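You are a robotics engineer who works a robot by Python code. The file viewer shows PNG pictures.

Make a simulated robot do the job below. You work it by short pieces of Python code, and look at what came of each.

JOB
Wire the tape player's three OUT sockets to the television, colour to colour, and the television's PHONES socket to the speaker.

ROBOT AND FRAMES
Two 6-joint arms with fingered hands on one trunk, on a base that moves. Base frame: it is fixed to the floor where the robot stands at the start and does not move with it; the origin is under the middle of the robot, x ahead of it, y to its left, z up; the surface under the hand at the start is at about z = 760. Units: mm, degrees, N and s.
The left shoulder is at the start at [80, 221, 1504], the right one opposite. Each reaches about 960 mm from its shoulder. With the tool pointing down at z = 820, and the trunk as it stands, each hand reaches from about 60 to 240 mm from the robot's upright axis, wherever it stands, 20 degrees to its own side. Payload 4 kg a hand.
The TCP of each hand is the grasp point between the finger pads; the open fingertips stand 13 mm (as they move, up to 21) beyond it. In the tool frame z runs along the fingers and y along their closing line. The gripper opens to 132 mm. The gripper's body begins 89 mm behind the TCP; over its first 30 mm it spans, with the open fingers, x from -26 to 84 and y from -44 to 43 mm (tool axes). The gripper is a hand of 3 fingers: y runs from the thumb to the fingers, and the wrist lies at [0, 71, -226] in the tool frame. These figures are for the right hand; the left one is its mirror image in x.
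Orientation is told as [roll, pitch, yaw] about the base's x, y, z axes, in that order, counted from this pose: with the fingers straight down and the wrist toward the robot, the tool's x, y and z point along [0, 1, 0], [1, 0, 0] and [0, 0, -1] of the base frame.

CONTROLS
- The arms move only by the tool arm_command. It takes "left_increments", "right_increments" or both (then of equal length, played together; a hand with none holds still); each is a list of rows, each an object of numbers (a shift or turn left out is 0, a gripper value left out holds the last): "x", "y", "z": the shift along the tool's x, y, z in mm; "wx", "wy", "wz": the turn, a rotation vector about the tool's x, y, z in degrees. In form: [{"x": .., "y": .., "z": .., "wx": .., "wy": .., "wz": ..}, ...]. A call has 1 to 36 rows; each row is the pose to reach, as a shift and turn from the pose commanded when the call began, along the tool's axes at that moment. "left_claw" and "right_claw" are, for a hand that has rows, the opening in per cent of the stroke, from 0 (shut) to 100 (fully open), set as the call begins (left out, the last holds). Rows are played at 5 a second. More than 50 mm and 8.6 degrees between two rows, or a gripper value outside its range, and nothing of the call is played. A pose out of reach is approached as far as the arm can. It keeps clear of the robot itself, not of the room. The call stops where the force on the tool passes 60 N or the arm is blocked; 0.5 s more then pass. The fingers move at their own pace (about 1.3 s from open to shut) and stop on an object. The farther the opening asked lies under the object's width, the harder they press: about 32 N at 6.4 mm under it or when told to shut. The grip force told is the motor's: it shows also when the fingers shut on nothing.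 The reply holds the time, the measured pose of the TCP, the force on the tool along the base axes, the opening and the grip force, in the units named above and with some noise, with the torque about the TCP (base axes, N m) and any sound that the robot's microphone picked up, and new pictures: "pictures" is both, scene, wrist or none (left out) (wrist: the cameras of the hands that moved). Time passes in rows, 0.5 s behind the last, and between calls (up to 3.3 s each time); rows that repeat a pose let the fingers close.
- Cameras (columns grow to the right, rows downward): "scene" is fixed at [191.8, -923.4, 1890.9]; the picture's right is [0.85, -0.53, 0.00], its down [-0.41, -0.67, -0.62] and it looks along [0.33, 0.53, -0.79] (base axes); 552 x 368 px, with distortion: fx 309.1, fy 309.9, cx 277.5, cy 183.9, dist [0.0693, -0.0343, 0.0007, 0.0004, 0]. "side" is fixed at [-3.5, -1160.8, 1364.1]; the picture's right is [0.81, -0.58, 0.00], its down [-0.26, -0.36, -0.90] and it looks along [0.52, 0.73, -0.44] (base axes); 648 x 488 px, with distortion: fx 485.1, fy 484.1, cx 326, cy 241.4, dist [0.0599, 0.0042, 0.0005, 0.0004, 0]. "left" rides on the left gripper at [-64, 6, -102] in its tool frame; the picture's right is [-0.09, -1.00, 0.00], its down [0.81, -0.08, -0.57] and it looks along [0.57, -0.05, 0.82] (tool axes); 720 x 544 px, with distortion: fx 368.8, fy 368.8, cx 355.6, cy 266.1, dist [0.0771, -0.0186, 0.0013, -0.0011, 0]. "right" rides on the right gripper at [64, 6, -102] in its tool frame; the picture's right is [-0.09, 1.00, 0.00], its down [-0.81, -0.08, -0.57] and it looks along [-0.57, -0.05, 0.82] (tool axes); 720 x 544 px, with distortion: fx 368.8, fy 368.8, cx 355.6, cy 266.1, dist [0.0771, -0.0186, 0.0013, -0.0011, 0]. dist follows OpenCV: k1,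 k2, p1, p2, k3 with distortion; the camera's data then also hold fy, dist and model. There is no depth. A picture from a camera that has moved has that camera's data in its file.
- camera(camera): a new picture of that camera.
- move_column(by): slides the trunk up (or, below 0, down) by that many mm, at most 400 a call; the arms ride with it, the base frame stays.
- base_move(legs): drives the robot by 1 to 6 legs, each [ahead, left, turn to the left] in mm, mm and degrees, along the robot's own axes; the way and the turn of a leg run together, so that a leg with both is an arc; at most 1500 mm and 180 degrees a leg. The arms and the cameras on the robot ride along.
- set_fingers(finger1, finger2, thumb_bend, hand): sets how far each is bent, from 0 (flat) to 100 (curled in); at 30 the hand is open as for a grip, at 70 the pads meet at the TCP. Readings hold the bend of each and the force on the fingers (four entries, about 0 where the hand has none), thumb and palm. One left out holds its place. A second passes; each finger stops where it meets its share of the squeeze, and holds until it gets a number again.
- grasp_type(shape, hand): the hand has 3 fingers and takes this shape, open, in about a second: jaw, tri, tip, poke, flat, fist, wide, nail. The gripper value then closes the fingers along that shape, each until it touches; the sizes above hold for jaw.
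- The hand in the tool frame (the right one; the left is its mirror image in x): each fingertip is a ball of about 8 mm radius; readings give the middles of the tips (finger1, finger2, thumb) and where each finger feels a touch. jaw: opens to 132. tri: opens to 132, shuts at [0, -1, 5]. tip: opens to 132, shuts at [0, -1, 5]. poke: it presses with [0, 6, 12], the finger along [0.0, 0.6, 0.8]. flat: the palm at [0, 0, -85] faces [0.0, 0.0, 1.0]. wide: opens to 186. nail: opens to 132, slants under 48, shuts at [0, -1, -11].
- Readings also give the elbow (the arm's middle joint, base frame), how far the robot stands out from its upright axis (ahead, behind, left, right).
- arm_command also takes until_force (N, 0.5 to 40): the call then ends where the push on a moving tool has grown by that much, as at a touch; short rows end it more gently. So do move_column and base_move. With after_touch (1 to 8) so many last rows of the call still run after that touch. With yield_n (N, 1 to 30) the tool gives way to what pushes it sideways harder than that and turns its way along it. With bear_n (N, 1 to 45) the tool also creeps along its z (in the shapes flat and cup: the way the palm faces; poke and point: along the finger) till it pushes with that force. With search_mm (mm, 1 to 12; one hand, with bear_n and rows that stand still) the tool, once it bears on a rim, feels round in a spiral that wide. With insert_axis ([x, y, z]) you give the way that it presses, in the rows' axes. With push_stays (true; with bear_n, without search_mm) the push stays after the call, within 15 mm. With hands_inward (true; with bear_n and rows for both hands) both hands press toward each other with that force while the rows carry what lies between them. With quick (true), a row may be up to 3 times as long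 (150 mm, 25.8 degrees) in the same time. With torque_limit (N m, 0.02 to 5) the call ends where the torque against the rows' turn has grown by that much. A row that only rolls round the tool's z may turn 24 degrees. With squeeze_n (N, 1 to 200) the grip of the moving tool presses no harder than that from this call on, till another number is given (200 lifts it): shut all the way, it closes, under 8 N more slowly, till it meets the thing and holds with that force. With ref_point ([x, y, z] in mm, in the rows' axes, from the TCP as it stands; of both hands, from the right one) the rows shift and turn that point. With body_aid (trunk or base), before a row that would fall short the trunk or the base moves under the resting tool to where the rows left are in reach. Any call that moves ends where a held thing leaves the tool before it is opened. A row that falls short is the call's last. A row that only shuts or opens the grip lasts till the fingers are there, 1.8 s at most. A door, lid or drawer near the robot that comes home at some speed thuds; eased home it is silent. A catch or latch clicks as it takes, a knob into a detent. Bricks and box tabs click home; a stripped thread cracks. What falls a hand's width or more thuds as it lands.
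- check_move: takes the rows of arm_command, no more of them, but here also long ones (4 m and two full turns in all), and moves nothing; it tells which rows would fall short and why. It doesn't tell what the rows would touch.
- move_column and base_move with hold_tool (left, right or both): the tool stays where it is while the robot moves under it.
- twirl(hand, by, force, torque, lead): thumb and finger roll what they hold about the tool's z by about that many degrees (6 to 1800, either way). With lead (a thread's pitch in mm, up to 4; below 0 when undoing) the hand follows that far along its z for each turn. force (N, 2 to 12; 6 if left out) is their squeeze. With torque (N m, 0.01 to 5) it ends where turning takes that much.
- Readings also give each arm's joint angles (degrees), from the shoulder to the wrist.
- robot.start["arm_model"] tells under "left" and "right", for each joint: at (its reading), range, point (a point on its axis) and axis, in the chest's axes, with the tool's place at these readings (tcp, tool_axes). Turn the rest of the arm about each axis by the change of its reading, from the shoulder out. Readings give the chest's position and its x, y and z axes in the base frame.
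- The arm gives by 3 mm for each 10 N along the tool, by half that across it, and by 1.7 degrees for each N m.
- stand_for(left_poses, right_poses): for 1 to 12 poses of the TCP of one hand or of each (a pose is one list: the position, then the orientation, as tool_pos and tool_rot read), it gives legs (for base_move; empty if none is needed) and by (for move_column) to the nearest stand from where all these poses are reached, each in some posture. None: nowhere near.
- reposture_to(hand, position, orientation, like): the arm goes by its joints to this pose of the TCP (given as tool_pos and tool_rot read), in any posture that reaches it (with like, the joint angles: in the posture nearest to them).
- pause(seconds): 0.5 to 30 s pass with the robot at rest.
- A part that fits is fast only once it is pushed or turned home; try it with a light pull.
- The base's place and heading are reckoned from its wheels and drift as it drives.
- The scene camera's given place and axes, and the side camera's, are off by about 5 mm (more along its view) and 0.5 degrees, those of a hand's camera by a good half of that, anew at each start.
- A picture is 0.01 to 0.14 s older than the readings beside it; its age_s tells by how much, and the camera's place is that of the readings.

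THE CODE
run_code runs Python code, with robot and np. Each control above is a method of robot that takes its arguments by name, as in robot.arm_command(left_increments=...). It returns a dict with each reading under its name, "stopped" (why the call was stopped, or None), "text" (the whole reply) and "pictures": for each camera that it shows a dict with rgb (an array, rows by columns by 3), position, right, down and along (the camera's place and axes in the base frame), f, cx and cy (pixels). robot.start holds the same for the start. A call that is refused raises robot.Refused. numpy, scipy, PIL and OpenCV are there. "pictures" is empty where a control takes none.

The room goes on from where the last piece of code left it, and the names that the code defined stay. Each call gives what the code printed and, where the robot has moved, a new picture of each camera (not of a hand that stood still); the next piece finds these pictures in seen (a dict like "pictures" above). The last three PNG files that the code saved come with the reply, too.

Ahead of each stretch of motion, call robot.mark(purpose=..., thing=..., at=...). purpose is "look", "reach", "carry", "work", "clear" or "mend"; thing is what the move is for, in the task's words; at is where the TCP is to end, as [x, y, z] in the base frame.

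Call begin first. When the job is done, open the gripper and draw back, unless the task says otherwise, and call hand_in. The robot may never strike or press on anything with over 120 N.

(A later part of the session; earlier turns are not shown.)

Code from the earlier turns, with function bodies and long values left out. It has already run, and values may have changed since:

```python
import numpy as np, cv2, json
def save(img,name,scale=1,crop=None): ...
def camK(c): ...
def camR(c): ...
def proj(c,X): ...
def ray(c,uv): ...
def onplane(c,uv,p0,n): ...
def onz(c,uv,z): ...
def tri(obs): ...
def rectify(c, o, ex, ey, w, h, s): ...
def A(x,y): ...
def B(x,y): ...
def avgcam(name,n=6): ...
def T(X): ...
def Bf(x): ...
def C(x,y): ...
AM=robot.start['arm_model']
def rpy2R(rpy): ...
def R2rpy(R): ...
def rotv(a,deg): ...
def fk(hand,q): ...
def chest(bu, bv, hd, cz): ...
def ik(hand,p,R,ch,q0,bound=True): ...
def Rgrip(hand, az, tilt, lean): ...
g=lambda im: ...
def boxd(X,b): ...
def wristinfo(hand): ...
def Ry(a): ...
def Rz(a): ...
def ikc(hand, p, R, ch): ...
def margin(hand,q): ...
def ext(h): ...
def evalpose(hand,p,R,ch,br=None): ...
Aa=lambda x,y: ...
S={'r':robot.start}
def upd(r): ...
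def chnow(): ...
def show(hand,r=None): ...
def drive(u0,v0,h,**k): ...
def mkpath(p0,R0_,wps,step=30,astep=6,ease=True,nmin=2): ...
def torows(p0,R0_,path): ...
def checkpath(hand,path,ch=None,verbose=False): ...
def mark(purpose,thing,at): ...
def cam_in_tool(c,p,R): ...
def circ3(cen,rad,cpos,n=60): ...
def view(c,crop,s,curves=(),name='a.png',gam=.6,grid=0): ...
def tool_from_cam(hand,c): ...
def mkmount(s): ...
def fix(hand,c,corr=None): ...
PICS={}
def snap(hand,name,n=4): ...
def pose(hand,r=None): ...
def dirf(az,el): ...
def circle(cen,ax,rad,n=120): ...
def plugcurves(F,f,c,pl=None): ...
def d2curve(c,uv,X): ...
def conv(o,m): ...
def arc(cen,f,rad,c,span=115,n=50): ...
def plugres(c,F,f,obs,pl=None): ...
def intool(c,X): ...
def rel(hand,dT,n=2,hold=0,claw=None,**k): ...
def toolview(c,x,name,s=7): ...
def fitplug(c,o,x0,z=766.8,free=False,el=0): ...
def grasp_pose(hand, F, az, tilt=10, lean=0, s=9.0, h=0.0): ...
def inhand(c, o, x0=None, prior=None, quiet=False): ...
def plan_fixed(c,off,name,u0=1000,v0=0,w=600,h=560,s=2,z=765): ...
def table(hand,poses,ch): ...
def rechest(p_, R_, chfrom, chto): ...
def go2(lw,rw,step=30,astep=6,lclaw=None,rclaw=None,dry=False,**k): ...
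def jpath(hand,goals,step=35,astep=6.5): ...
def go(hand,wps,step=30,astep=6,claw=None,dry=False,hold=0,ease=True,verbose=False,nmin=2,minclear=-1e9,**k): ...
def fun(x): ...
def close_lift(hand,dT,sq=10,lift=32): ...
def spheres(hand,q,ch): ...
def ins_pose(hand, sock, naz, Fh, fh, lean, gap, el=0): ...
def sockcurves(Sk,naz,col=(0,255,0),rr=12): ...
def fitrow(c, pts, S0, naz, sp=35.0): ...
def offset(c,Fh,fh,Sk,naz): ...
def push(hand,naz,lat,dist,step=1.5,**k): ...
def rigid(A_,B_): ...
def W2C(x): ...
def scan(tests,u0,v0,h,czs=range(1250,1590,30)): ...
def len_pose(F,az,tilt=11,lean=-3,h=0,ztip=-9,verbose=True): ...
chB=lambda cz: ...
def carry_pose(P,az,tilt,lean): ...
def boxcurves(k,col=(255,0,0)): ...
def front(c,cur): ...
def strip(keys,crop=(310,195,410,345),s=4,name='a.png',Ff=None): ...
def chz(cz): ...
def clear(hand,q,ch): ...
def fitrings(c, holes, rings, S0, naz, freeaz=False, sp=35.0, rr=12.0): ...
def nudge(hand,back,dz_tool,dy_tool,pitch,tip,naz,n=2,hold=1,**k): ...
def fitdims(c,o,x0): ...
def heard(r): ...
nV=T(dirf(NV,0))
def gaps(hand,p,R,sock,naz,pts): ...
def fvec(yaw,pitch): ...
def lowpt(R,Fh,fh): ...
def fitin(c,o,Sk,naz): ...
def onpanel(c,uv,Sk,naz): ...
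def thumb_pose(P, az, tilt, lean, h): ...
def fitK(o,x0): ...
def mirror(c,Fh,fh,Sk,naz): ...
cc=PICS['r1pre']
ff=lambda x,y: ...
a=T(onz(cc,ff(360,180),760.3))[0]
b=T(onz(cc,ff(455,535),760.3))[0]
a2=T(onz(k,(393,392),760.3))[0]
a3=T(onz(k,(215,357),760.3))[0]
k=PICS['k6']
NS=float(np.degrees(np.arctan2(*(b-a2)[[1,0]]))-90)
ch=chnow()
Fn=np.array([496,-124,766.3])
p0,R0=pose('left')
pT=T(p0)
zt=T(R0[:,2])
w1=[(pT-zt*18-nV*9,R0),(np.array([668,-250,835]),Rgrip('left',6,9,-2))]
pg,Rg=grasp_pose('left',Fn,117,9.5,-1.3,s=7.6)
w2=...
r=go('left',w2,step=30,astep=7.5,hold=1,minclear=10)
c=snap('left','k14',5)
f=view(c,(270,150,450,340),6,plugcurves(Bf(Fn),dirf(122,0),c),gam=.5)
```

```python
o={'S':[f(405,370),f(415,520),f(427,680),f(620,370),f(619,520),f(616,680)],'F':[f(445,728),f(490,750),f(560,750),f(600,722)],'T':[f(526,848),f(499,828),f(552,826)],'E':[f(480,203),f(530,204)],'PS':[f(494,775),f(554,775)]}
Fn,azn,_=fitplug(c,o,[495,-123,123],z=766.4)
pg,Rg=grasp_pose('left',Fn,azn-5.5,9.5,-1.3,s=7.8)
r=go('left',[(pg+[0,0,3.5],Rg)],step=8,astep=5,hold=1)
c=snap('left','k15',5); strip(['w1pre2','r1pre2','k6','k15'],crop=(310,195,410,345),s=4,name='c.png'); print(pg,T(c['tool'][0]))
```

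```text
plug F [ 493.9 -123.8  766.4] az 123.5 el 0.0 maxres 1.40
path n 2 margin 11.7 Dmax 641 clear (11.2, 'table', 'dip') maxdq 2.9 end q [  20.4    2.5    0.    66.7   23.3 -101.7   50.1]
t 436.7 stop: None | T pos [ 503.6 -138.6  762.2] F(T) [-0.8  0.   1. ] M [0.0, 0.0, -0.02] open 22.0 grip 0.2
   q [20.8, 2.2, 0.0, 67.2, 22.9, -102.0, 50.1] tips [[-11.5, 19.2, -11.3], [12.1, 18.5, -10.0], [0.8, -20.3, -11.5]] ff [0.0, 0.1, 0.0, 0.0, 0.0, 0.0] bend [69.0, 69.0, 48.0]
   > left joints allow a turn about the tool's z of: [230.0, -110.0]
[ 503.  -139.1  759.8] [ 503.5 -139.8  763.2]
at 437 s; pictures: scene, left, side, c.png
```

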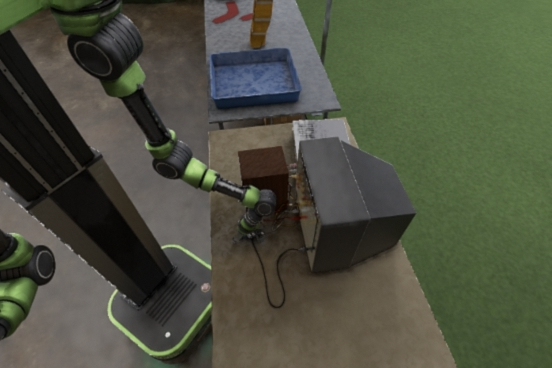

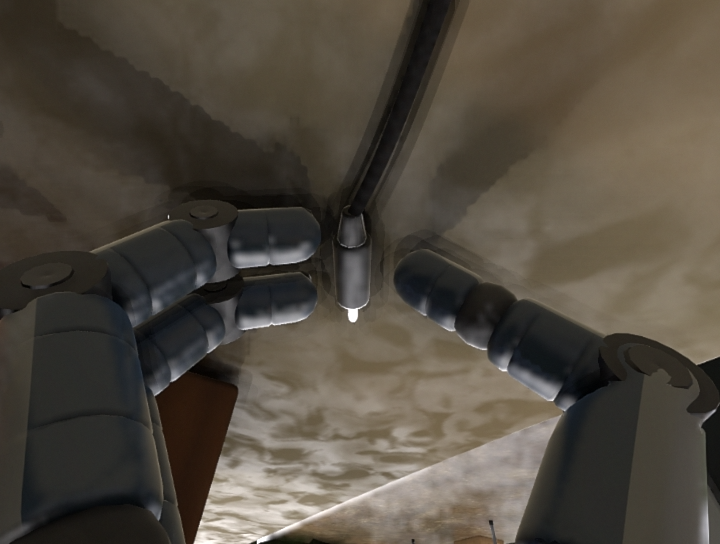

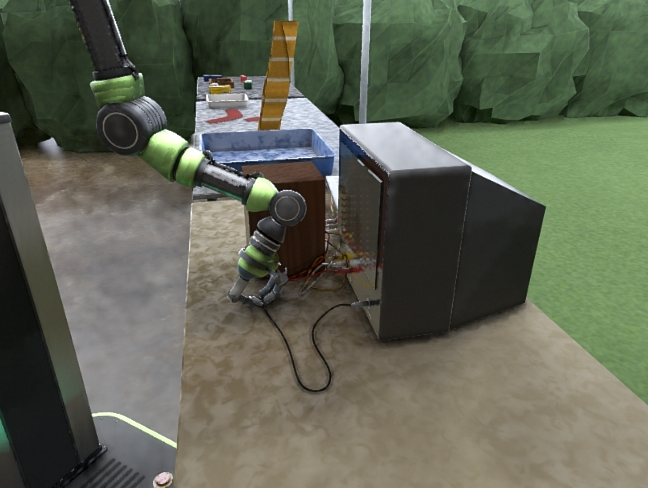

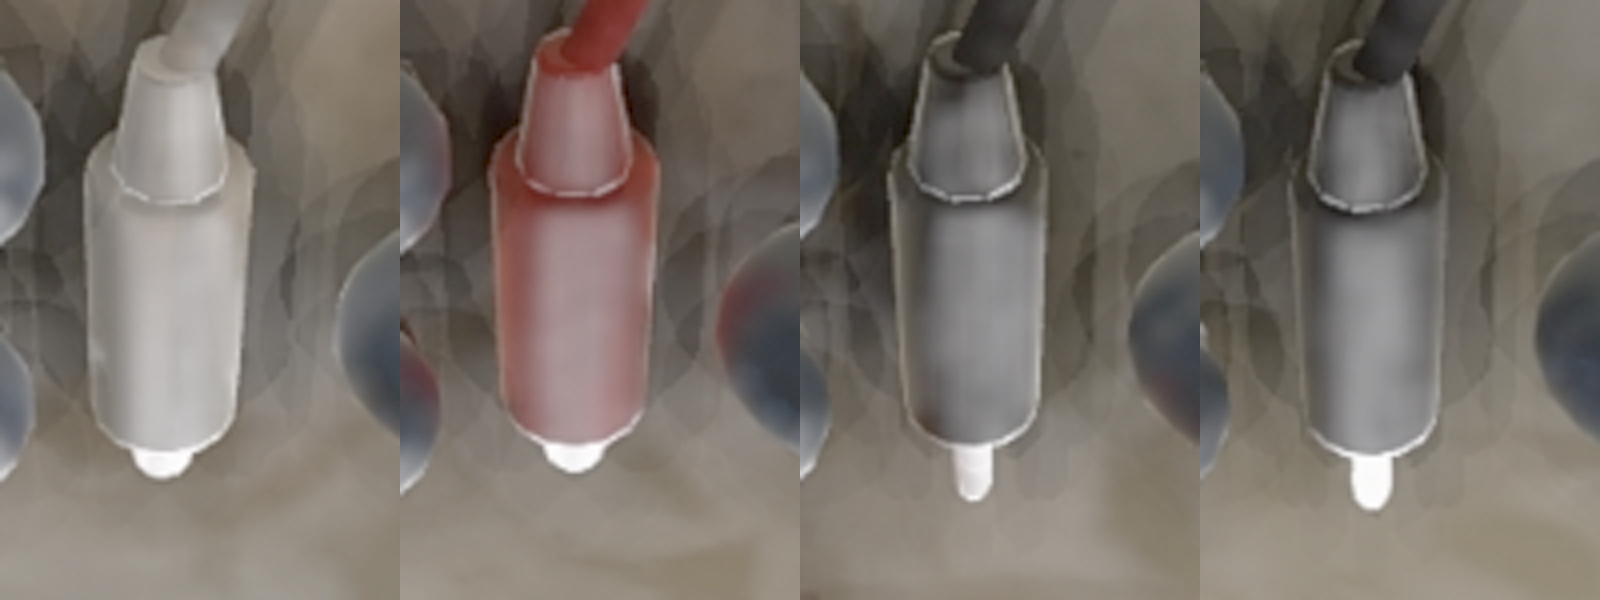

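```python
r=close_lift('left',T(dirf(azn,0))*0.4+[0,0,-2.9],sq=10)
mark('carry','black plug to the speaker socket',[465,45,799])
r=rel('left',[-6,4,22],n=3,hold=1)
c=snap('left','k16',6); f=view(c,(300,190,420,340),7,gam=.45)
strip(['k7','k16'],crop=(310,195,410,345),s=4,name='c.png')
```

```text
t 437.8 stop: None | T pos [ 504.  -137.8  760.1] F(T) [-0.8 -0.1  3.2] M [-0.05, 0.03, -0.01] open 22.7 grip 0.0
   q [20.9, 2.4, 0.0, 66.4, 23.0, -101.6, 49.8] tips [[-11.5, 19.2, -11.3], [12.1, 18.5, -10.0], [0.8, -20.1, -11.5]] ff [0.1, 0.0, 0.1, 0.1, 2.9, 0.0] bend [69.0, 69.0, 48.0]
   > left_mean force: [-1.22, -0.19, 4.42]
   > left_touch: [-, -, [-4.9, -18.0, -1.3]]
   > right_mean force: [-0.11, 0.12, -0.25]
   > left joints allow a turn about the tool's z of: [230.0, -110.0]
t 439.8 stop: None | T pos [ 504.  -138.   759.2] F(T) [0.4 0.6 4.6] M [-0.04, -0.03, -0.04] open 6.7 grip 9.9
   q [20.8, 2.4, 0.0, 66.3, 22.9, -101.4, 49.8] tips [[-12.0, 10.1, -11.1], [11.8, 10.2, -10.3], [-0.4, -11.0, -12.9]] ff [6.4, 4.0, 0.0, 0.0, 7.5, 0.1] bend [74.0, 74.0, 55.0]
   > left_mean force: [0.38, -0.04, 2.06]
   > left_touch: [[-12.4, 5.4, -7.9], [10.4, 4.0, -6.8], [0.1, -5.3, -11.0]]
   > right_mean force: [-0.15, 0.06, -0.13]
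   > left joints allow a turn about the tool's z of: [230.0, -110.0]
t 441.0 stop: None | T pos [ 498.6 -133.   779.6] F(T) [ 0.4  0.1 -0.4] M [-0.01, -0.0, -0.02] open 6.3 grip 9.8
   q [21.3, -0.4, 0.0, 73.5, 23.1, -105.6, 51.2] tips [[-12.0, 10.1, -11.1], [11.8, 10.2, -10.3], [-0.4, -11.0, -12.9]] ff [3.7, 3.4, 0.1, 0.0, 7.0, 0.1] bend [74.0, 74.0, 55.0]
   > left_touch: [[-9.8, 5.1, -10.0], [9.2, 4.0, -5.7], [-0.4, -5.3, -9.6]]
   > left joints allow a turn about the tool's z of: [30.0, -110.0]
at 441 s; pictures: scene, left, side, a.png, c.png
```

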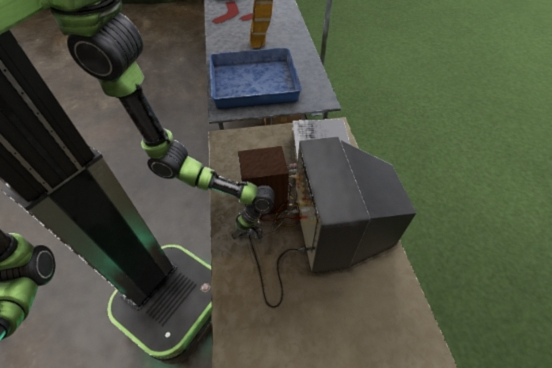

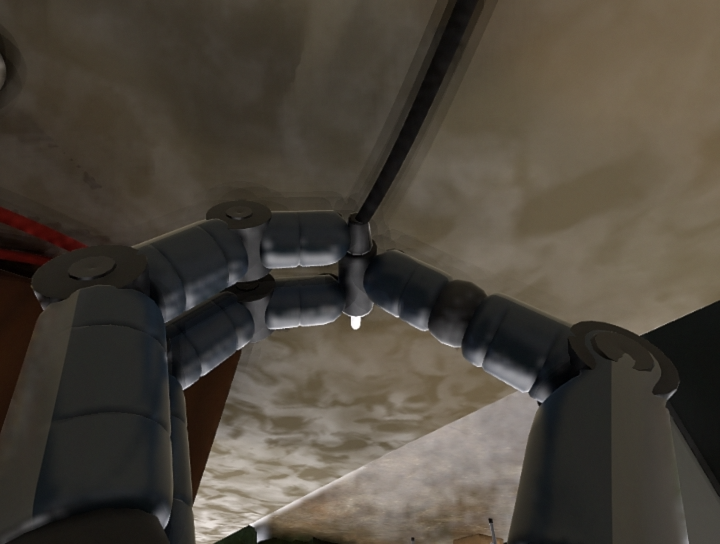

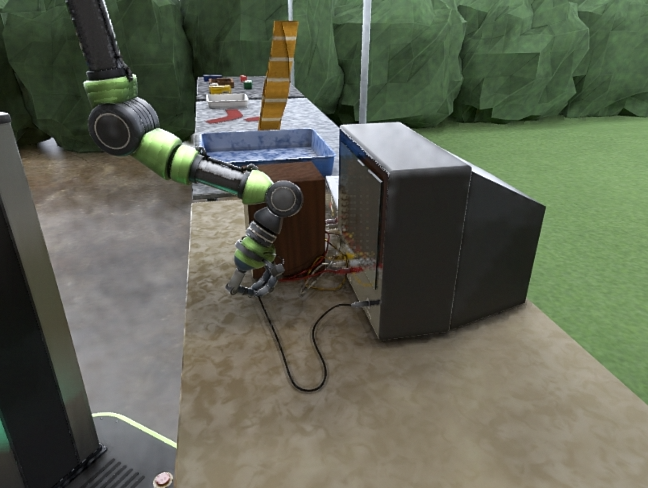

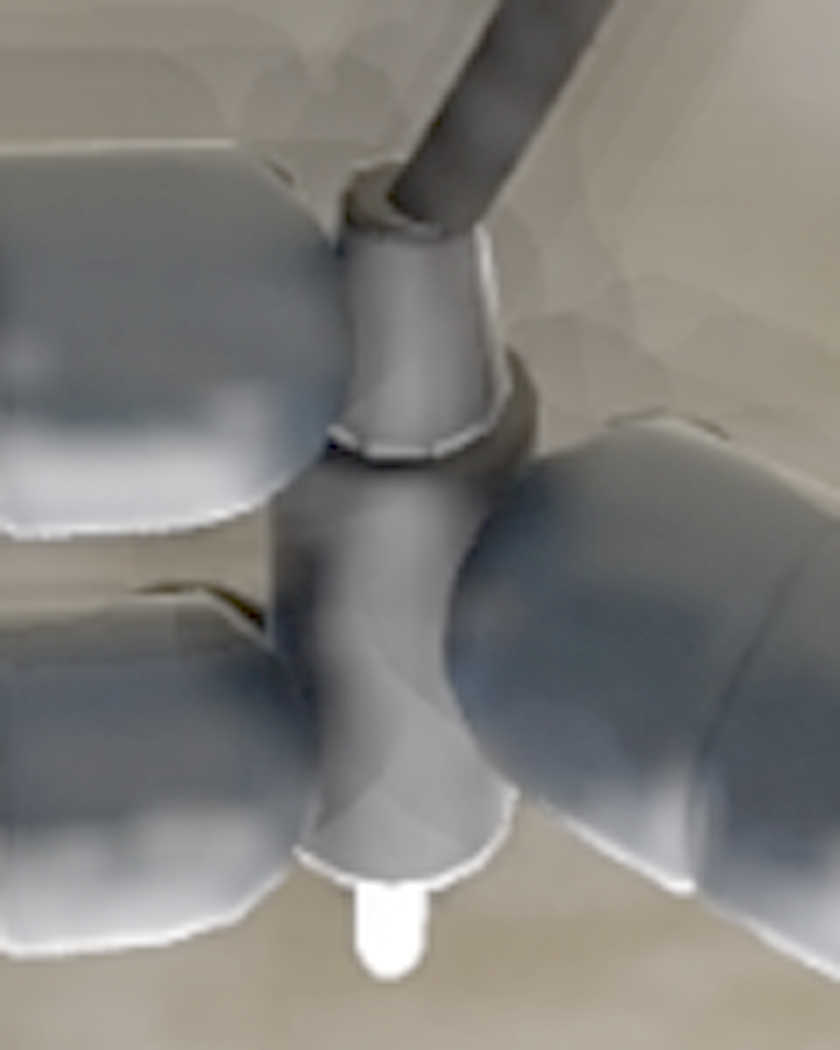

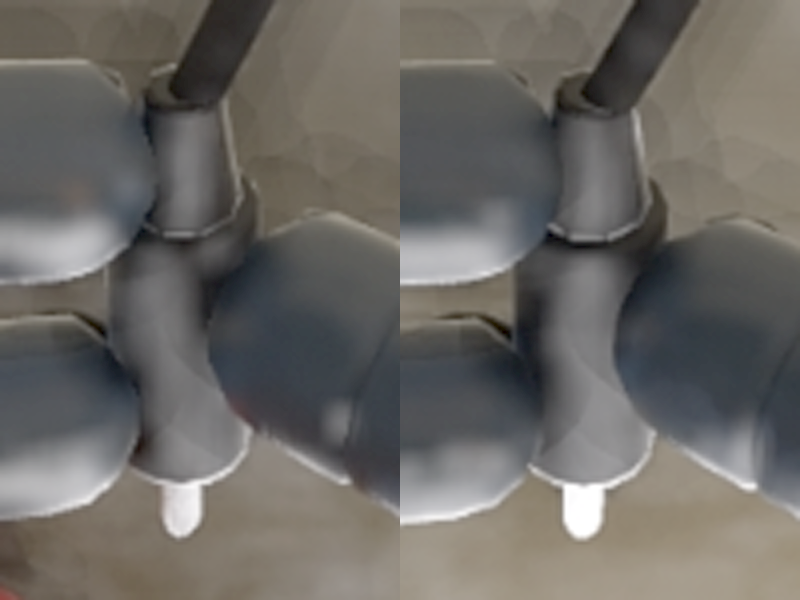

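```python
o={'S':[f(270,530),f(272,600),f(539,410),f(536,440),f(517,795)],'F':[f(300,853),f(345,880),f(440,882),f(492,850)],'T':[f(390,980),f(360,955),f(424,953)],'PS':[f(356,910),f(428,910)],'B':[f(517,352),f(535,385)],'E':[f(380,239),f(425,240),f(340,208)]}
Fh,fh=inhand(c,o,prior=(-6.3,.7,9.5,2))
NS=2.0; Sa=np.array([501,45,803.6])
pi_,Ri=ins_pose('left',Sa,NS,Fh,fh,3,45); print(pi_)
wps=[(np.array([445,-82,806]),Rgrip('left',90,8,-4)),(np.array([416,-14,808]),Rgrip('left',50,8,0)),(np.array([424,32,802]),Rgrip('left',14,9,2)),(pi_,Ri)]
w=go('left',wps,step=22,astep=6.5,dry=True)
if w[0]>1.5 and w[2][0]>12:
    r=go('left',wps,step=22,astep=6.5,hold=1,minclear=10); print(heard(r))
    c=snap('left','k17',6); f=view(c,(250,190,470,460),4,plugcurves(c['tool'][0]+c['tool'][1]@Fh,c['tool'][1]@fh,c),gam=.5)
```

```text
in hand F [20.2 -2.1 -2.7] yaw -4.5 pitch 7.7 zc -5.5 sd [0.4 0.1 0.4 0.1 0.4] maxres 1.00 tip [30.1 -2.8 -1.4]
[436.3  42.5 798.1]
path n 21 margin -0.4 Dmax 614 clear (22.0, 'spk', 'knuckle') maxdq 7.2 end q [ 33.  -28.4   0.   98.8 -45.8 -73.9 -67.3]
at 441 s; pictures: none, as the robot has not moved
```

```python
print(AM['left']['range'])
go('left',wps,step=22,astep=6.5,dry=True,verbose=True)
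```

```text
[[-107.0, 107.0], [-66.0, 124.0], [0.0, 0.0], [2.0, 147.0], [-164.0, 164.0], [-115.0, 115.0], [-172.0, 172.0]]
0 [ 489.6 -129.   784.6] [  20.7   -1.7    0.    75.4   22.  -107.    49. ] 614 (32.6, 'table', 'dip')
1 [ 475.9 -117.5  792. ] [  20.3   -4.9    0.    80.4   18.7 -109.8   43.8] 597 (40.6, 'table', 'dip')
2 [ 463.3 -106.2  798.6] [  20.1   -8.     0.    84.8   15.2 -112.    38.2] 581 (47.6, 'table', 'dip')
3 [452.9 -94.9 803.5] [  20.   -10.8    0.    88.3   11.5 -113.5   32. ] 568 (44.1, 'spk', 'knuckle')
4 [445.5 -83.2 805.9] [  20.2  -13.1    0.    90.9    7.3 -114.1   25.2] 557 (37.7, 'spk', 'knuckle')
5 [440.4 -71.3 806.5] [  20.7  -14.3    0.    92.     2.9 -115.    18.1] 553 (31.7, 'spk', 'knuckle')
6 [435.4 -59.6 807. ] [  21.3  -15.5    0.    92.9   -1.6 -115.4   10.9] 549 (26.7, 'spk', 'knuckle')
7 [430.6 -48.4 807.4] [  21.8  -16.8    0.    93.9   -6.2 -115.3    3.7] 545 (23.4, 'spk', 'knuckle')
8 [426.1 -37.7 807.7] [  22.2  -18.     0.    94.8  -10.6 -114.6   -3.3] 542 (22.0, 'spk', 'knuckle')
9 [421.9 -27.8 807.9] [  22.6  -19.3    0.    95.7  -15.  -113.4  -10.2] 538 (23.0, 'spk', 'knuckle')
10 [418.1 -18.8 808. ] [  22.9  -20.6    0.    96.5  -19.  -111.7  -16.7] 535 (25.9, 'spk', 'knuckle')
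11 [414.9 -10.8 807.9] [  22.9  -22.     0.    97.3  -22.8 -109.5  -22.6] 531 (30.3, 'spk', 'knuckle')
12 [413.6  -2.2 807.4] [  23.3  -23.4    0.    98.   -26.6 -106.4  -28.3] 528 (34.0, 'spk', 'knuckle')
13 [414.1   6.8 806.5] [  24.1  -24.5    0.    98.5  -30.3 -102.8  -34.1] 526 (36.8, 'spk', 'knuckle')
14 [416.1  15.6 805.3] [ 25.3 -25.6   0.   98.8 -33.8 -98.6 -39.7] 525 (39.0, 'spk', 'wrist')
15 [419.   23.5 803.9] [ 26.6 -26.5   0.   99.  -37.  -94.  -45.2] 524 (41.2, 'spk', 'wrist')
16 [422.5  29.9 802.5] [ 28.  -27.3   0.   99.1 -39.8 -89.2 -50.4] 523 (43.4, 'spk', 'knuckle')
17 [426.2  34.5 801.3] [ 29.3 -27.9   0.   99.1 -42.1 -84.4 -55.6] 523 (45.2, 'spk', 'knuckle')
18 [430.6  38.8 799.8] [ 31.  -28.2   0.   99.  -44.1 -79.5 -61.1] 524 (44.8, 'spk', 'dip')
19 [434.4  41.5 798.7] [ 32.4 -28.4   0.   98.9 -45.3 -75.7 -65.3] 524 (43.8, 'spk', 'dip')
20 [436.3  42.5 798.1] [ 33.  -28.4   0.   98.8 -45.8 -73.9 -67.3] 525 (43.2, 'spk', 'dip')
path n 21 margin -0.4 Dmax 614 clear (22.0, 'spk', 'knuckle') maxdq 7.2 end q [ 33.  -28.4   0.   98.8 -45.8 -73.9 -67.3]
at 441 s; pictures: none, as the robot has not moved
```

```python
wps=[(np.array([445,-82,806]),Rgrip('left',90,8,-14)),(np.array([416,-14,808]),Rgrip('left',50,9,-12)),(np.array([424,32,802]),Rgrip('left',14,9,-2)),(pi_,Ri)]
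w=go('left',wps,step=22,astep=6.5,dry=True)
if w[0]>3 and w[2][0]>12:
    r=go('left',wps,step=22,astep=6.5,hold=1,minclear=10); print(heard(r))
    c=snap('left','k17',6); f=view(c,(250,190,470,460),4,plugcurves(c['tool'][0]+c['tool'][1]@Fh,c['tool'][1]@fh,c),gam=.5)
```

```text
path n 22 margin 7.6 Dmax 612 clear (26.6, 'spk', 'knuckle') maxdq 7.7 end q [ 33.  -28.4   0.   98.8 -45.8 -73.9 -67.3]
path n 22 margin 7.6 Dmax 612 clear (26.6, 'spk', 'knuckle') maxdq 7.7 end q [ 33.  -28.4   0.   98.8 -45.8 -73.9 -67.3]
t 443.4 stop: None | T pos [435.2 -50.5 804.1] F(T) [-0.  -0.4 -0.9] M [0.02, -0.01, -0.01] open 5.9 grip 10.3
   q [21.6, -23.1, 0.0, 99.3, -5.3, -103.2, 7.1] tips [[-12.0, 10.1, -11.1], [11.8, 10.2, -10.3], [0.0, -11.7, -12.6]] ff [4.4, 3.2, 0.0, 0.1, 7.6, 0.0] bend [74.0, 74.0, 55.0]
   > left_touch: [[-9.2, 4.3, -7.8], [7.8, 3.6, -4.5], [-0.2, -5.9, -9.6]]
   > left hand out of reach, approached as far as the arm can: row 9 (row 9: the arm would meet the robot's body; short by 9.0 mm and 5.0 degrees)
   > left joints allow a turn about the tool's z of: [0.0, -10.0]
[]
at 443 s; pictures: scene, left, side, a.png
```

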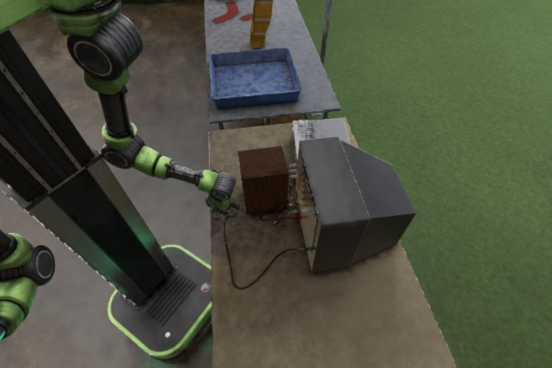

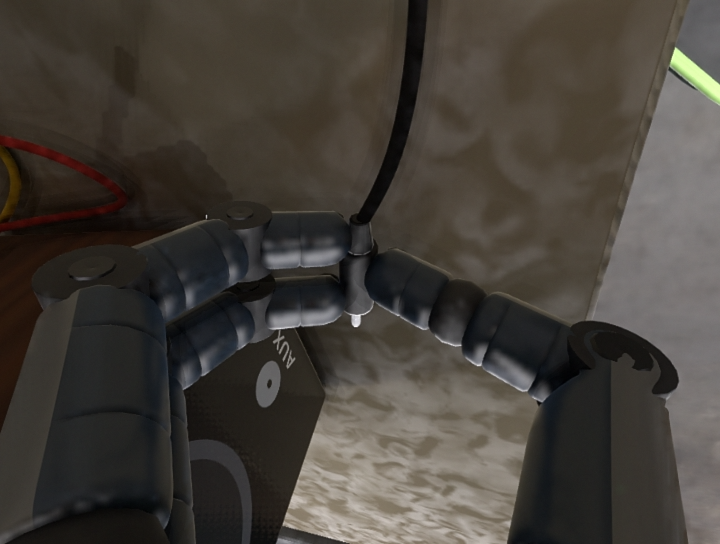

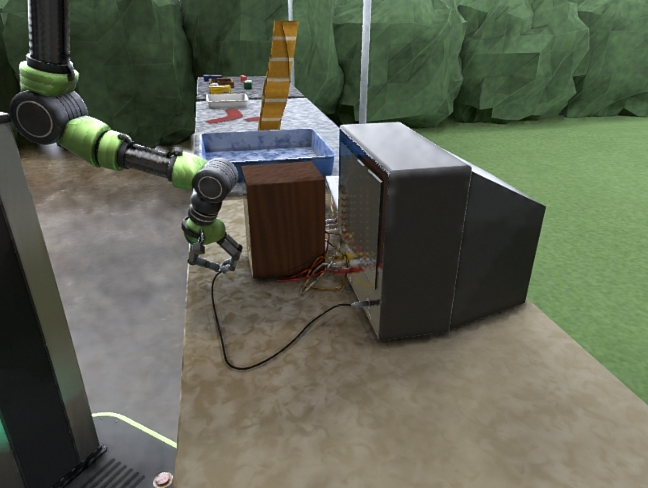

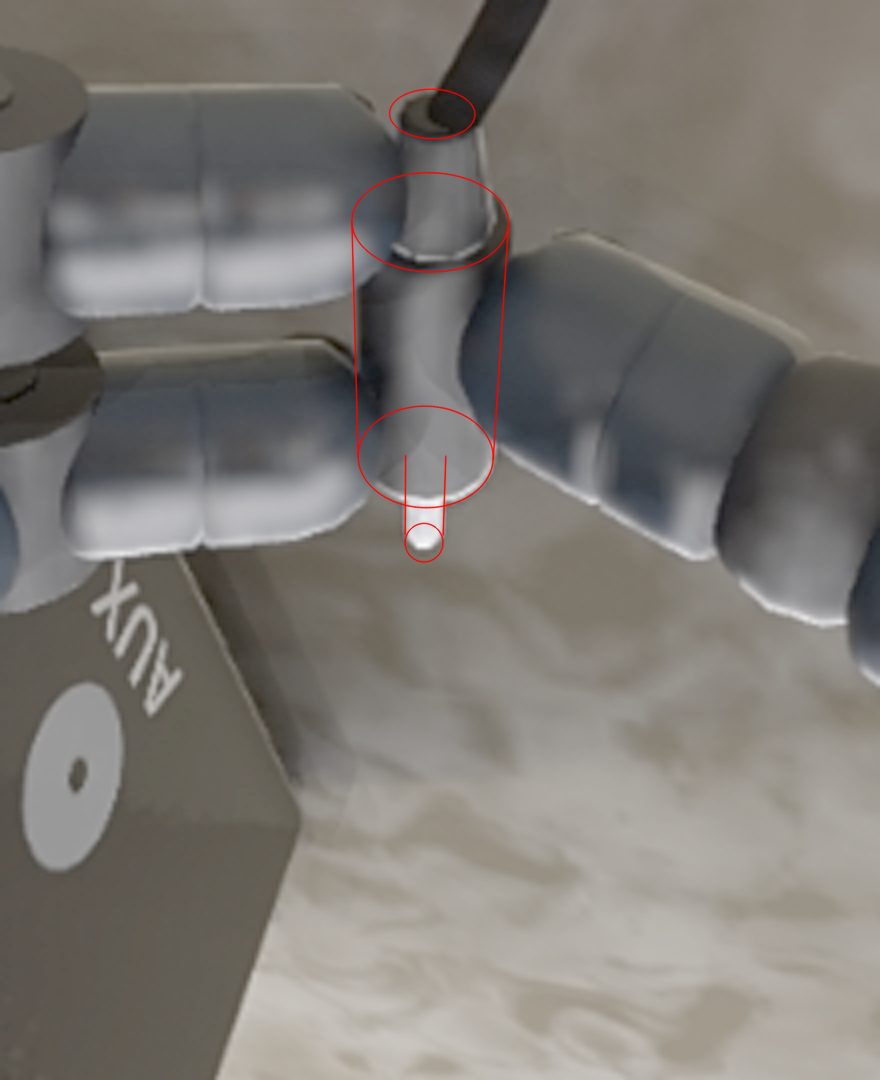

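```python
c=PICS['k17']
holes={0:f(78,775)}
rings={0:[f(88,683),f(115,703),f(123,760),f(105,825),f(60,871),f(32,850),f(22,800),f(42,720)]}
x=fitrings(c,holes,rings,Sa,NS,freeaz=True); x2=fitrings(c,holes,rings,Sa,NS)
a=T(onz(c,f(182,556),760.3))[0]; b=T(onz(c,f(302,820),760.3))[0]; print(a,b,'face az',np.degrees(np.arctan2(*(b-a)[[1,0]]))-90, onpanel(c,holes[0],a,NS))
ch=chnow(); p0,R0=pose('left'); print(T(p0),ch[0])
for cz in (1516,1560,1600,1630):
  for ln in (5,15):
    ch_=(ch[0]*[1,1,0]+[0,0,cz],ch[1]); out=[]
    ps=[(T(p0),R0),(np.array([428,-12,808]),Rgrip('left',48,7,-2)),(np.array([438,28,802]),Rgrip('left',15,8,ln-2))]+[ins_pose('left',Sa,NS,Fh,fh,ln,g_) for g_ in (36,0)]
    for p_,R_ in ps:
        s,D=ikc('left',Bf(p_),R_,ch_); q=max(s,key=lambda q:margin('left',q)) if s else np.zeros(7); out.append((round(q[0]),round(q[1]),round(q[5]),round(D)))
    print(cz,ln,out)
print(robot.start['text'][:1500] if 'text' in robot.start else '')
```

```text
socket [501.8  40.9 804.    2.9] res [-0.5, -0.1, 0.2, -0.1, -0.0, 0.4, -0.1, 0.1, -0.2, -0.2]
socket [501.2  39.9 804.6] res [-0.5, -0.1, 0.3, -0.0, -0.1, 0.2, 0.0, 0.2, -0.3, -0.4]
[506.3  48.  760.3] [504.5 124.9 760.3] face az 1.3105230670764172 [506.2  48.4 799.9]
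[434.2 -52.1 805. ] [ -17.7 -137.4 1515.6]
1516 5 [(21, -23, -104, 524), (26, -21, -108, 532), (28, -24, -90, 532), (31, -27, -76, 531), (33, -22, -76, 544)]
1516 15 [(21, -23, -104, 524), (26, -21, -108, 532), (19, -21, -100, 556), (20, -24, -87, 552), (24, -19, -85, 564)]
1560 5 [(21, -20, -96, 565), (26, -18, -101, 572), (28, -21, -85, 573), (31, -23, -71, 573), (33, -19, -71, 585)]
1560 15 [(21, -20, -96, 565), (26, -18, -101, 572), (19, -17, -95, 597), (20, -20, -83, 594), (24, -16, -81, 605)]
1600 5 [(21, -17, -90, 602), (26, -15, -95, 609), (28, -18, -80, 611), (31, -20, -67, 611), (33, -15, -66, 622)]
1600 15 [(21, -17, -90, 602), (26, -15, -95, 609), (19, -13, -90, 634), (20, -16, -78, 632), (24, -12, -76, 643)]
1630 5 [(21, -14, -84, 630), (26, -12, -89, 637), (28, -14, -75, 639), (31, -16, -63, 640), (33, -11, -63, 651)]
1630 15 [(21, -14, -84, 630), (26, -12, -89, 637), (19, -9, -85, 662), (20, -12, -75, 661), (24, -7, -73, 671)]
clock: 0.0
left_tool_pos: [527.4, 680.9, 1083.4]
left_tool_rot: [0.0, 0.1, 0.0]
left_force: [1.0, -0.3, -0.4]
left_moment: [0.01, 0.05, -0.01]
left_opening: 131.8
left_finger_force: 0.1
left_shape: jaw
left_bend: [30.0, 30.0, 30.0]
left_finger forces: [0.1, 0.1, 0.0, 0.1, 0.0, 0.1]
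left_fingertips: [[-11.9, 74.0, 5.7], [12.0, 74.6, 4.8], [0.2, -74.6, 3.5]]
left_joint angles: [41.8, 63.7, 0.0, 22.5, -28.2, -115.2, -47.3]
left_elbow: [338.7, 455.9, 1371.0]
right_tool_pos: [528.5, -681.7, 1084.6]
right_tool_rot: [0.0, 0.1, 0.0]
right_force: [0.4, -0.6, 0.6]
right_moment: [0.01, 0.04, -0.01]
right_opening: 132.0
right_finger_force: 0.2
right_shape: jaw
right_bend: [30.0, 30.0, 30.0]
right_finger forces: [0.0, 0.0, 0.0, 0.1, 0.1, 0.0]
right_fingertips: [[12.0, 74.7, 5.2], [-12.4, 73.5, 4.7], [-0.4, -75.3, 4.6]]
right_joint angles: [41.8, 63.5, 0.0, 23.1, -28.3, -115.6, -47.5]
right_elbow: [343.3, -456.5, 1369.1]
trunk travel left (down, up): [-756.0, 84.0]
robot x, y, heading: [2.2, -0.6, -0.0]
stands out: [667.0, 290.0, 738.0, 738.0]
chest position: [4.4, -0.4, 1502.8]
chest axes: [[1.0, 0.0, -0.0033], [0.0, 1.0, 0.0], [0.0033, 0.0, 1.0]]
at 443 s; pictures: none, as the robot has not moved
```

```python
r=upd(robot.move_column(by=62,hold_tool='left')); show('left'); print(r['chest position'])
Sa=np.array([502.5,44,803]); NS=2.3
pi_,Ri=ins_pose('left',Sa,NS,Fh,fh,14,36); print(pi_)
wps=[(np.array([429,-14,806]),Rgrip('left',47,7,-2)),(np.array([436,26,801]),Rgrip('left',15,8,11)),(pi_,Ri)]
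w=go('left',wps,step=20,astep=6.5,dry=True)
p0,R0=pose('left'); path=mkpath(p0,R0,[(Bf(p),R) for p,R in wps]+[(Bf(pi_)+dirf(NS,0)*38,Ri)],20,6.5)
print(robot.check_move(left_increments=torows(p0,R0,path))['text'])
```

```text
t 445.1 stop: None | T pos [434.7 -50.2 803.6] F(T) [ 1.  -0.   0.1] M [0.0, 0.0, 0.0] open 5.8 grip 10.1
   q [21.5, -19.0, 0.0, 84.9, -5.1, -93.0, 8.2] tips [[-12.0, 10.1, -11.1], [11.8, 10.2, -10.3], [0.0, -11.7, -12.6]] ff [4.4, 3.2, 0.0, 0.0, 7.6, 0.1] bend [74.0, 74.0, 55.0]
   > left_touch: [[-7.9, 4.6, -8.0], [8.6, 3.8, -5.8], [0.0, -6.4, -10.3]]
[-16.7, -138.4, 1578.0]
[446.7  42.6 797.6]
path n 15 margin 17.2 Dmax 609 clear (19.5, 'spk', 'knuckle') maxdq 6.2 end q [ 21.2 -18.8   0.   76.8 -54.1 -79.9 -49.7]
every row is in reach
left fingertips at the last pose, as now bent (base frame): [[447.0, -155.0, 803.0], [468.0, -166.0, 806.0], [467.0, -142.0, 812.0]]
at 445 s; pictures: scene, right, side
```

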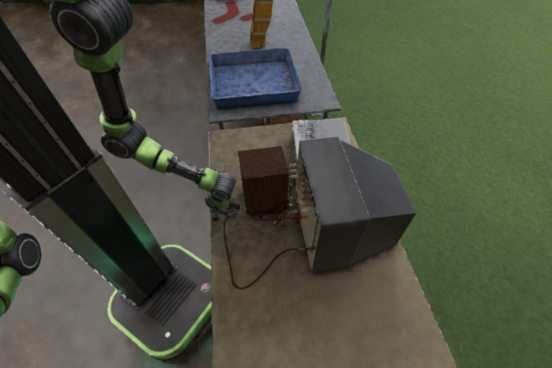

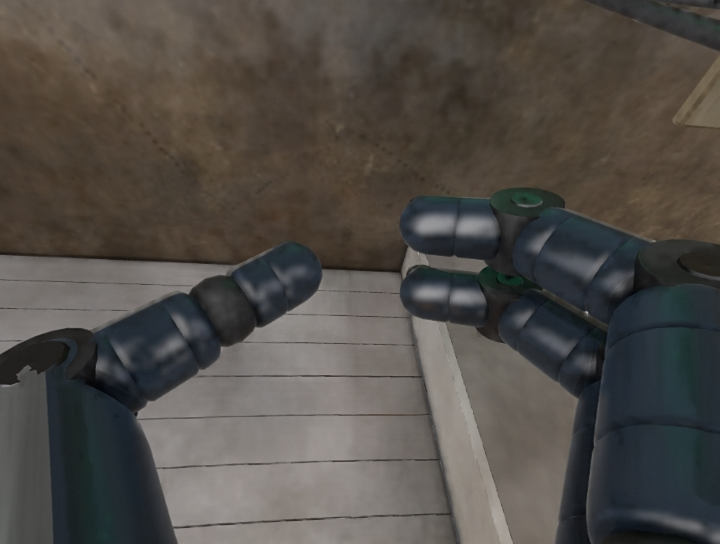

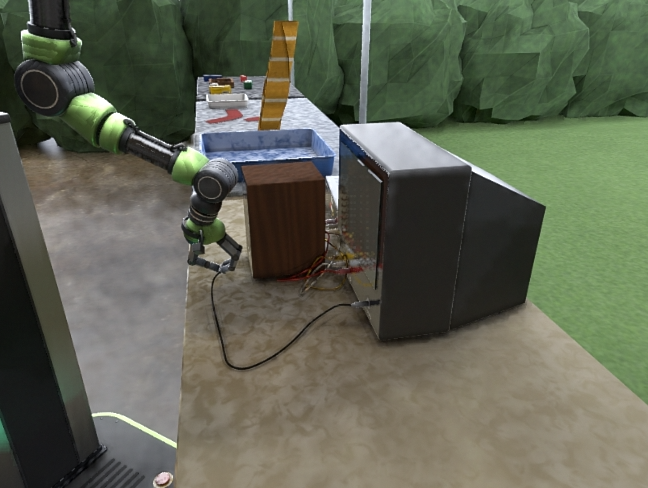

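```python
exp=[Bf(pi_)+dirf(NS,0)*38+Ri@np.array(t) for t in S['r']['left_fingertips']]; print(np.round(exp,1))
err=np.abs(np.array(exp)-np.array([[447,-155,803],[468,-166,806],[467,-142,812]])).max(); print(err)
if err<4:
    r=go('left',wps,step=20,astep=6.5,hold=1,minclear=10); print(heard(r))
    c=snap('left','k18',6); f=view(c,(270,190,450,440),5,gam=.5)
```

```text
[[ 446.3 -154.1  804.5]
 [ 467.5 -164.8  806.4]
 [ 465.7 -140.6  812.5]]
1.531092682221356
path n 15 margin 17.2 Dmax 609 clear (19.5, 'spk', 'knuckle') maxdq 6.2 end q [ 21.2 -18.8   0.   76.8 -54.1 -79.9 -49.7]
t 449.1 stop: None | T pos [448.9  41.9 797.4] F(T) [0.4 0.3 0.2] M [-0.01, -0.03, 0.02] open 5.8 grip 10.7
   q [21.7, -19.0, 0.0, 77.1, -54.2, -79.1, -50.4] tips [[-12.0, 10.1, -11.1], [11.8, 10.2, -10.3], [0.0, -11.7, -12.6]] ff [4.6, 3.2, 0.1, 0.1, 7.3, 0.1] bend [74.0, 74.0, 55.0]
   > left_touch: [[-8.9, 4.0, -7.6], [8.1, 4.1, -5.1], [0.4, -6.2, -9.5]]
   > left joints allow a turn about the tool's z of: [40.0, -240.0]
[]
at 449 s; pictures: scene, left, side, a.png
```

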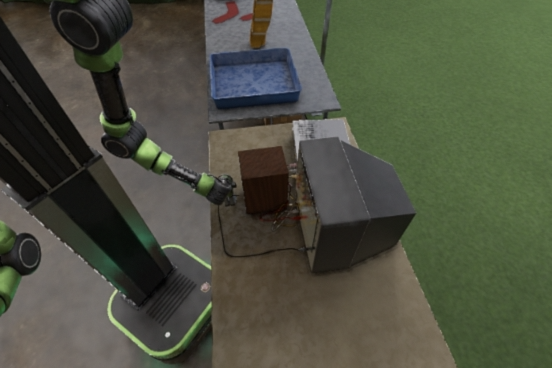

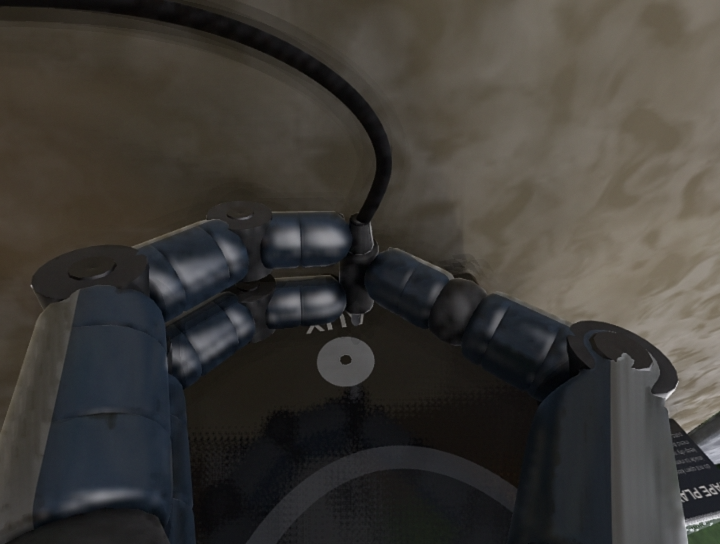

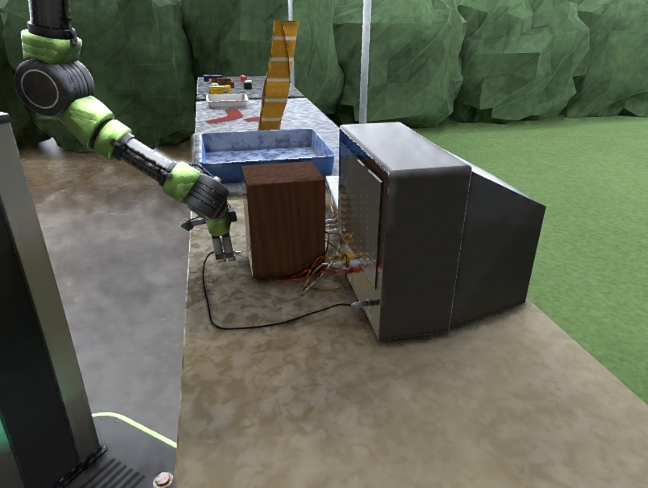

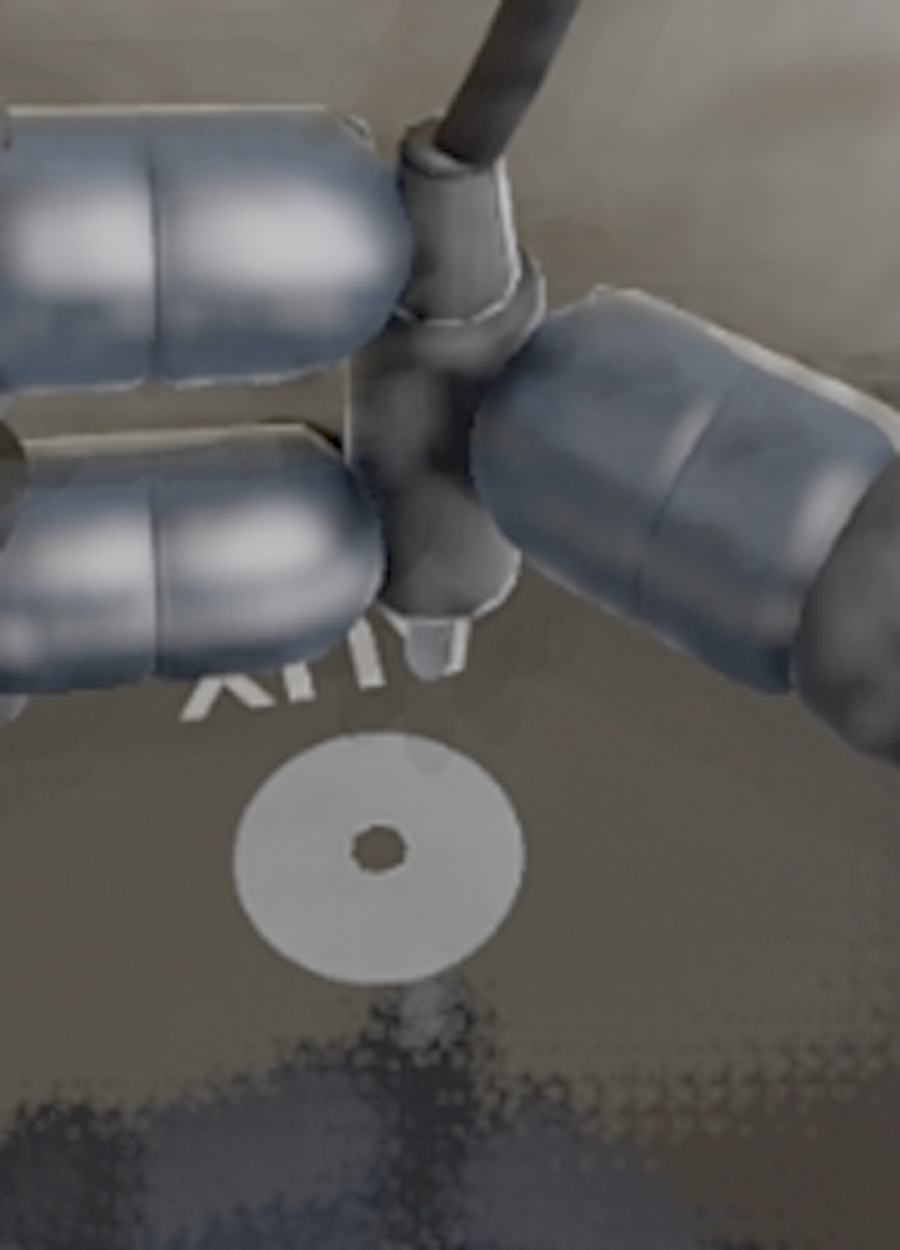

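```python
holes={0:f(380,848)}
rings={0:[f(234,860),f(252,795),f(305,748),f(378,732),f(455,748),f(507,793),f(525,856),f(505,922),f(452,968),f(378,985),f(302,967),f(252,922)]}
Sk=fitrings(c,holes,rings,Sa,NS); fitrings(c,holes,rings,Sa,NS,freeaz=True)
o={'S':[f(348,375),f(348,440),f(545,295),f(541,320),f(521,565)],'F':[f(385,605),f(410,616),f(470,613),f(505,590)],'T':[f(430,680),f(408,662),f(452,660)],'PS':[f(407,640),f(455,640)],'B':[f(528,252),f(541,275)],'E':[f(430,176),f(462,177),f(401,150)]}
Fh,fh=inhand(c,o,prior=(-5.8,.7,10,2))
d=offset(c,Fh,fh,Sk,NS)
view(c,(270,190,450,440),5,mirror(c,Fh,fh,Sk,NS),name='b.png',gam=.5)
view(c,(0,150,720,544),2,name='a.png',gam=.4)
```

```text
socket [501.1  38.  804.8] res [-0.1, 0.3, 0.2, -0.2, -0.2, 0.4, 0.1, -0.0, 0.1, -0.1, -0.2, 0.0, -0.0, 0.0]
socket [501.   38.  804.9   1.5] res [-0.0, 0.3, 0.2, -0.1, -0.1, 0.3, 0.0, -0.1, 0.2, -0.0, -0.1, -0.0, -0.1, -0.1]
in hand F [20.  -2.2 -1.2] yaw -3.8 pitch 10.5 zc -5.0 sd [0.4 0.1 0.4 0.1 0.4] maxres 1.21 tip [29.8 -2.9  0.6]
tip rel socket: along -18.0 left 4.8 up -3.3 | axis yaw -0.3 pitch -3.0
at 449 s; pictures: b.png, a.png
```

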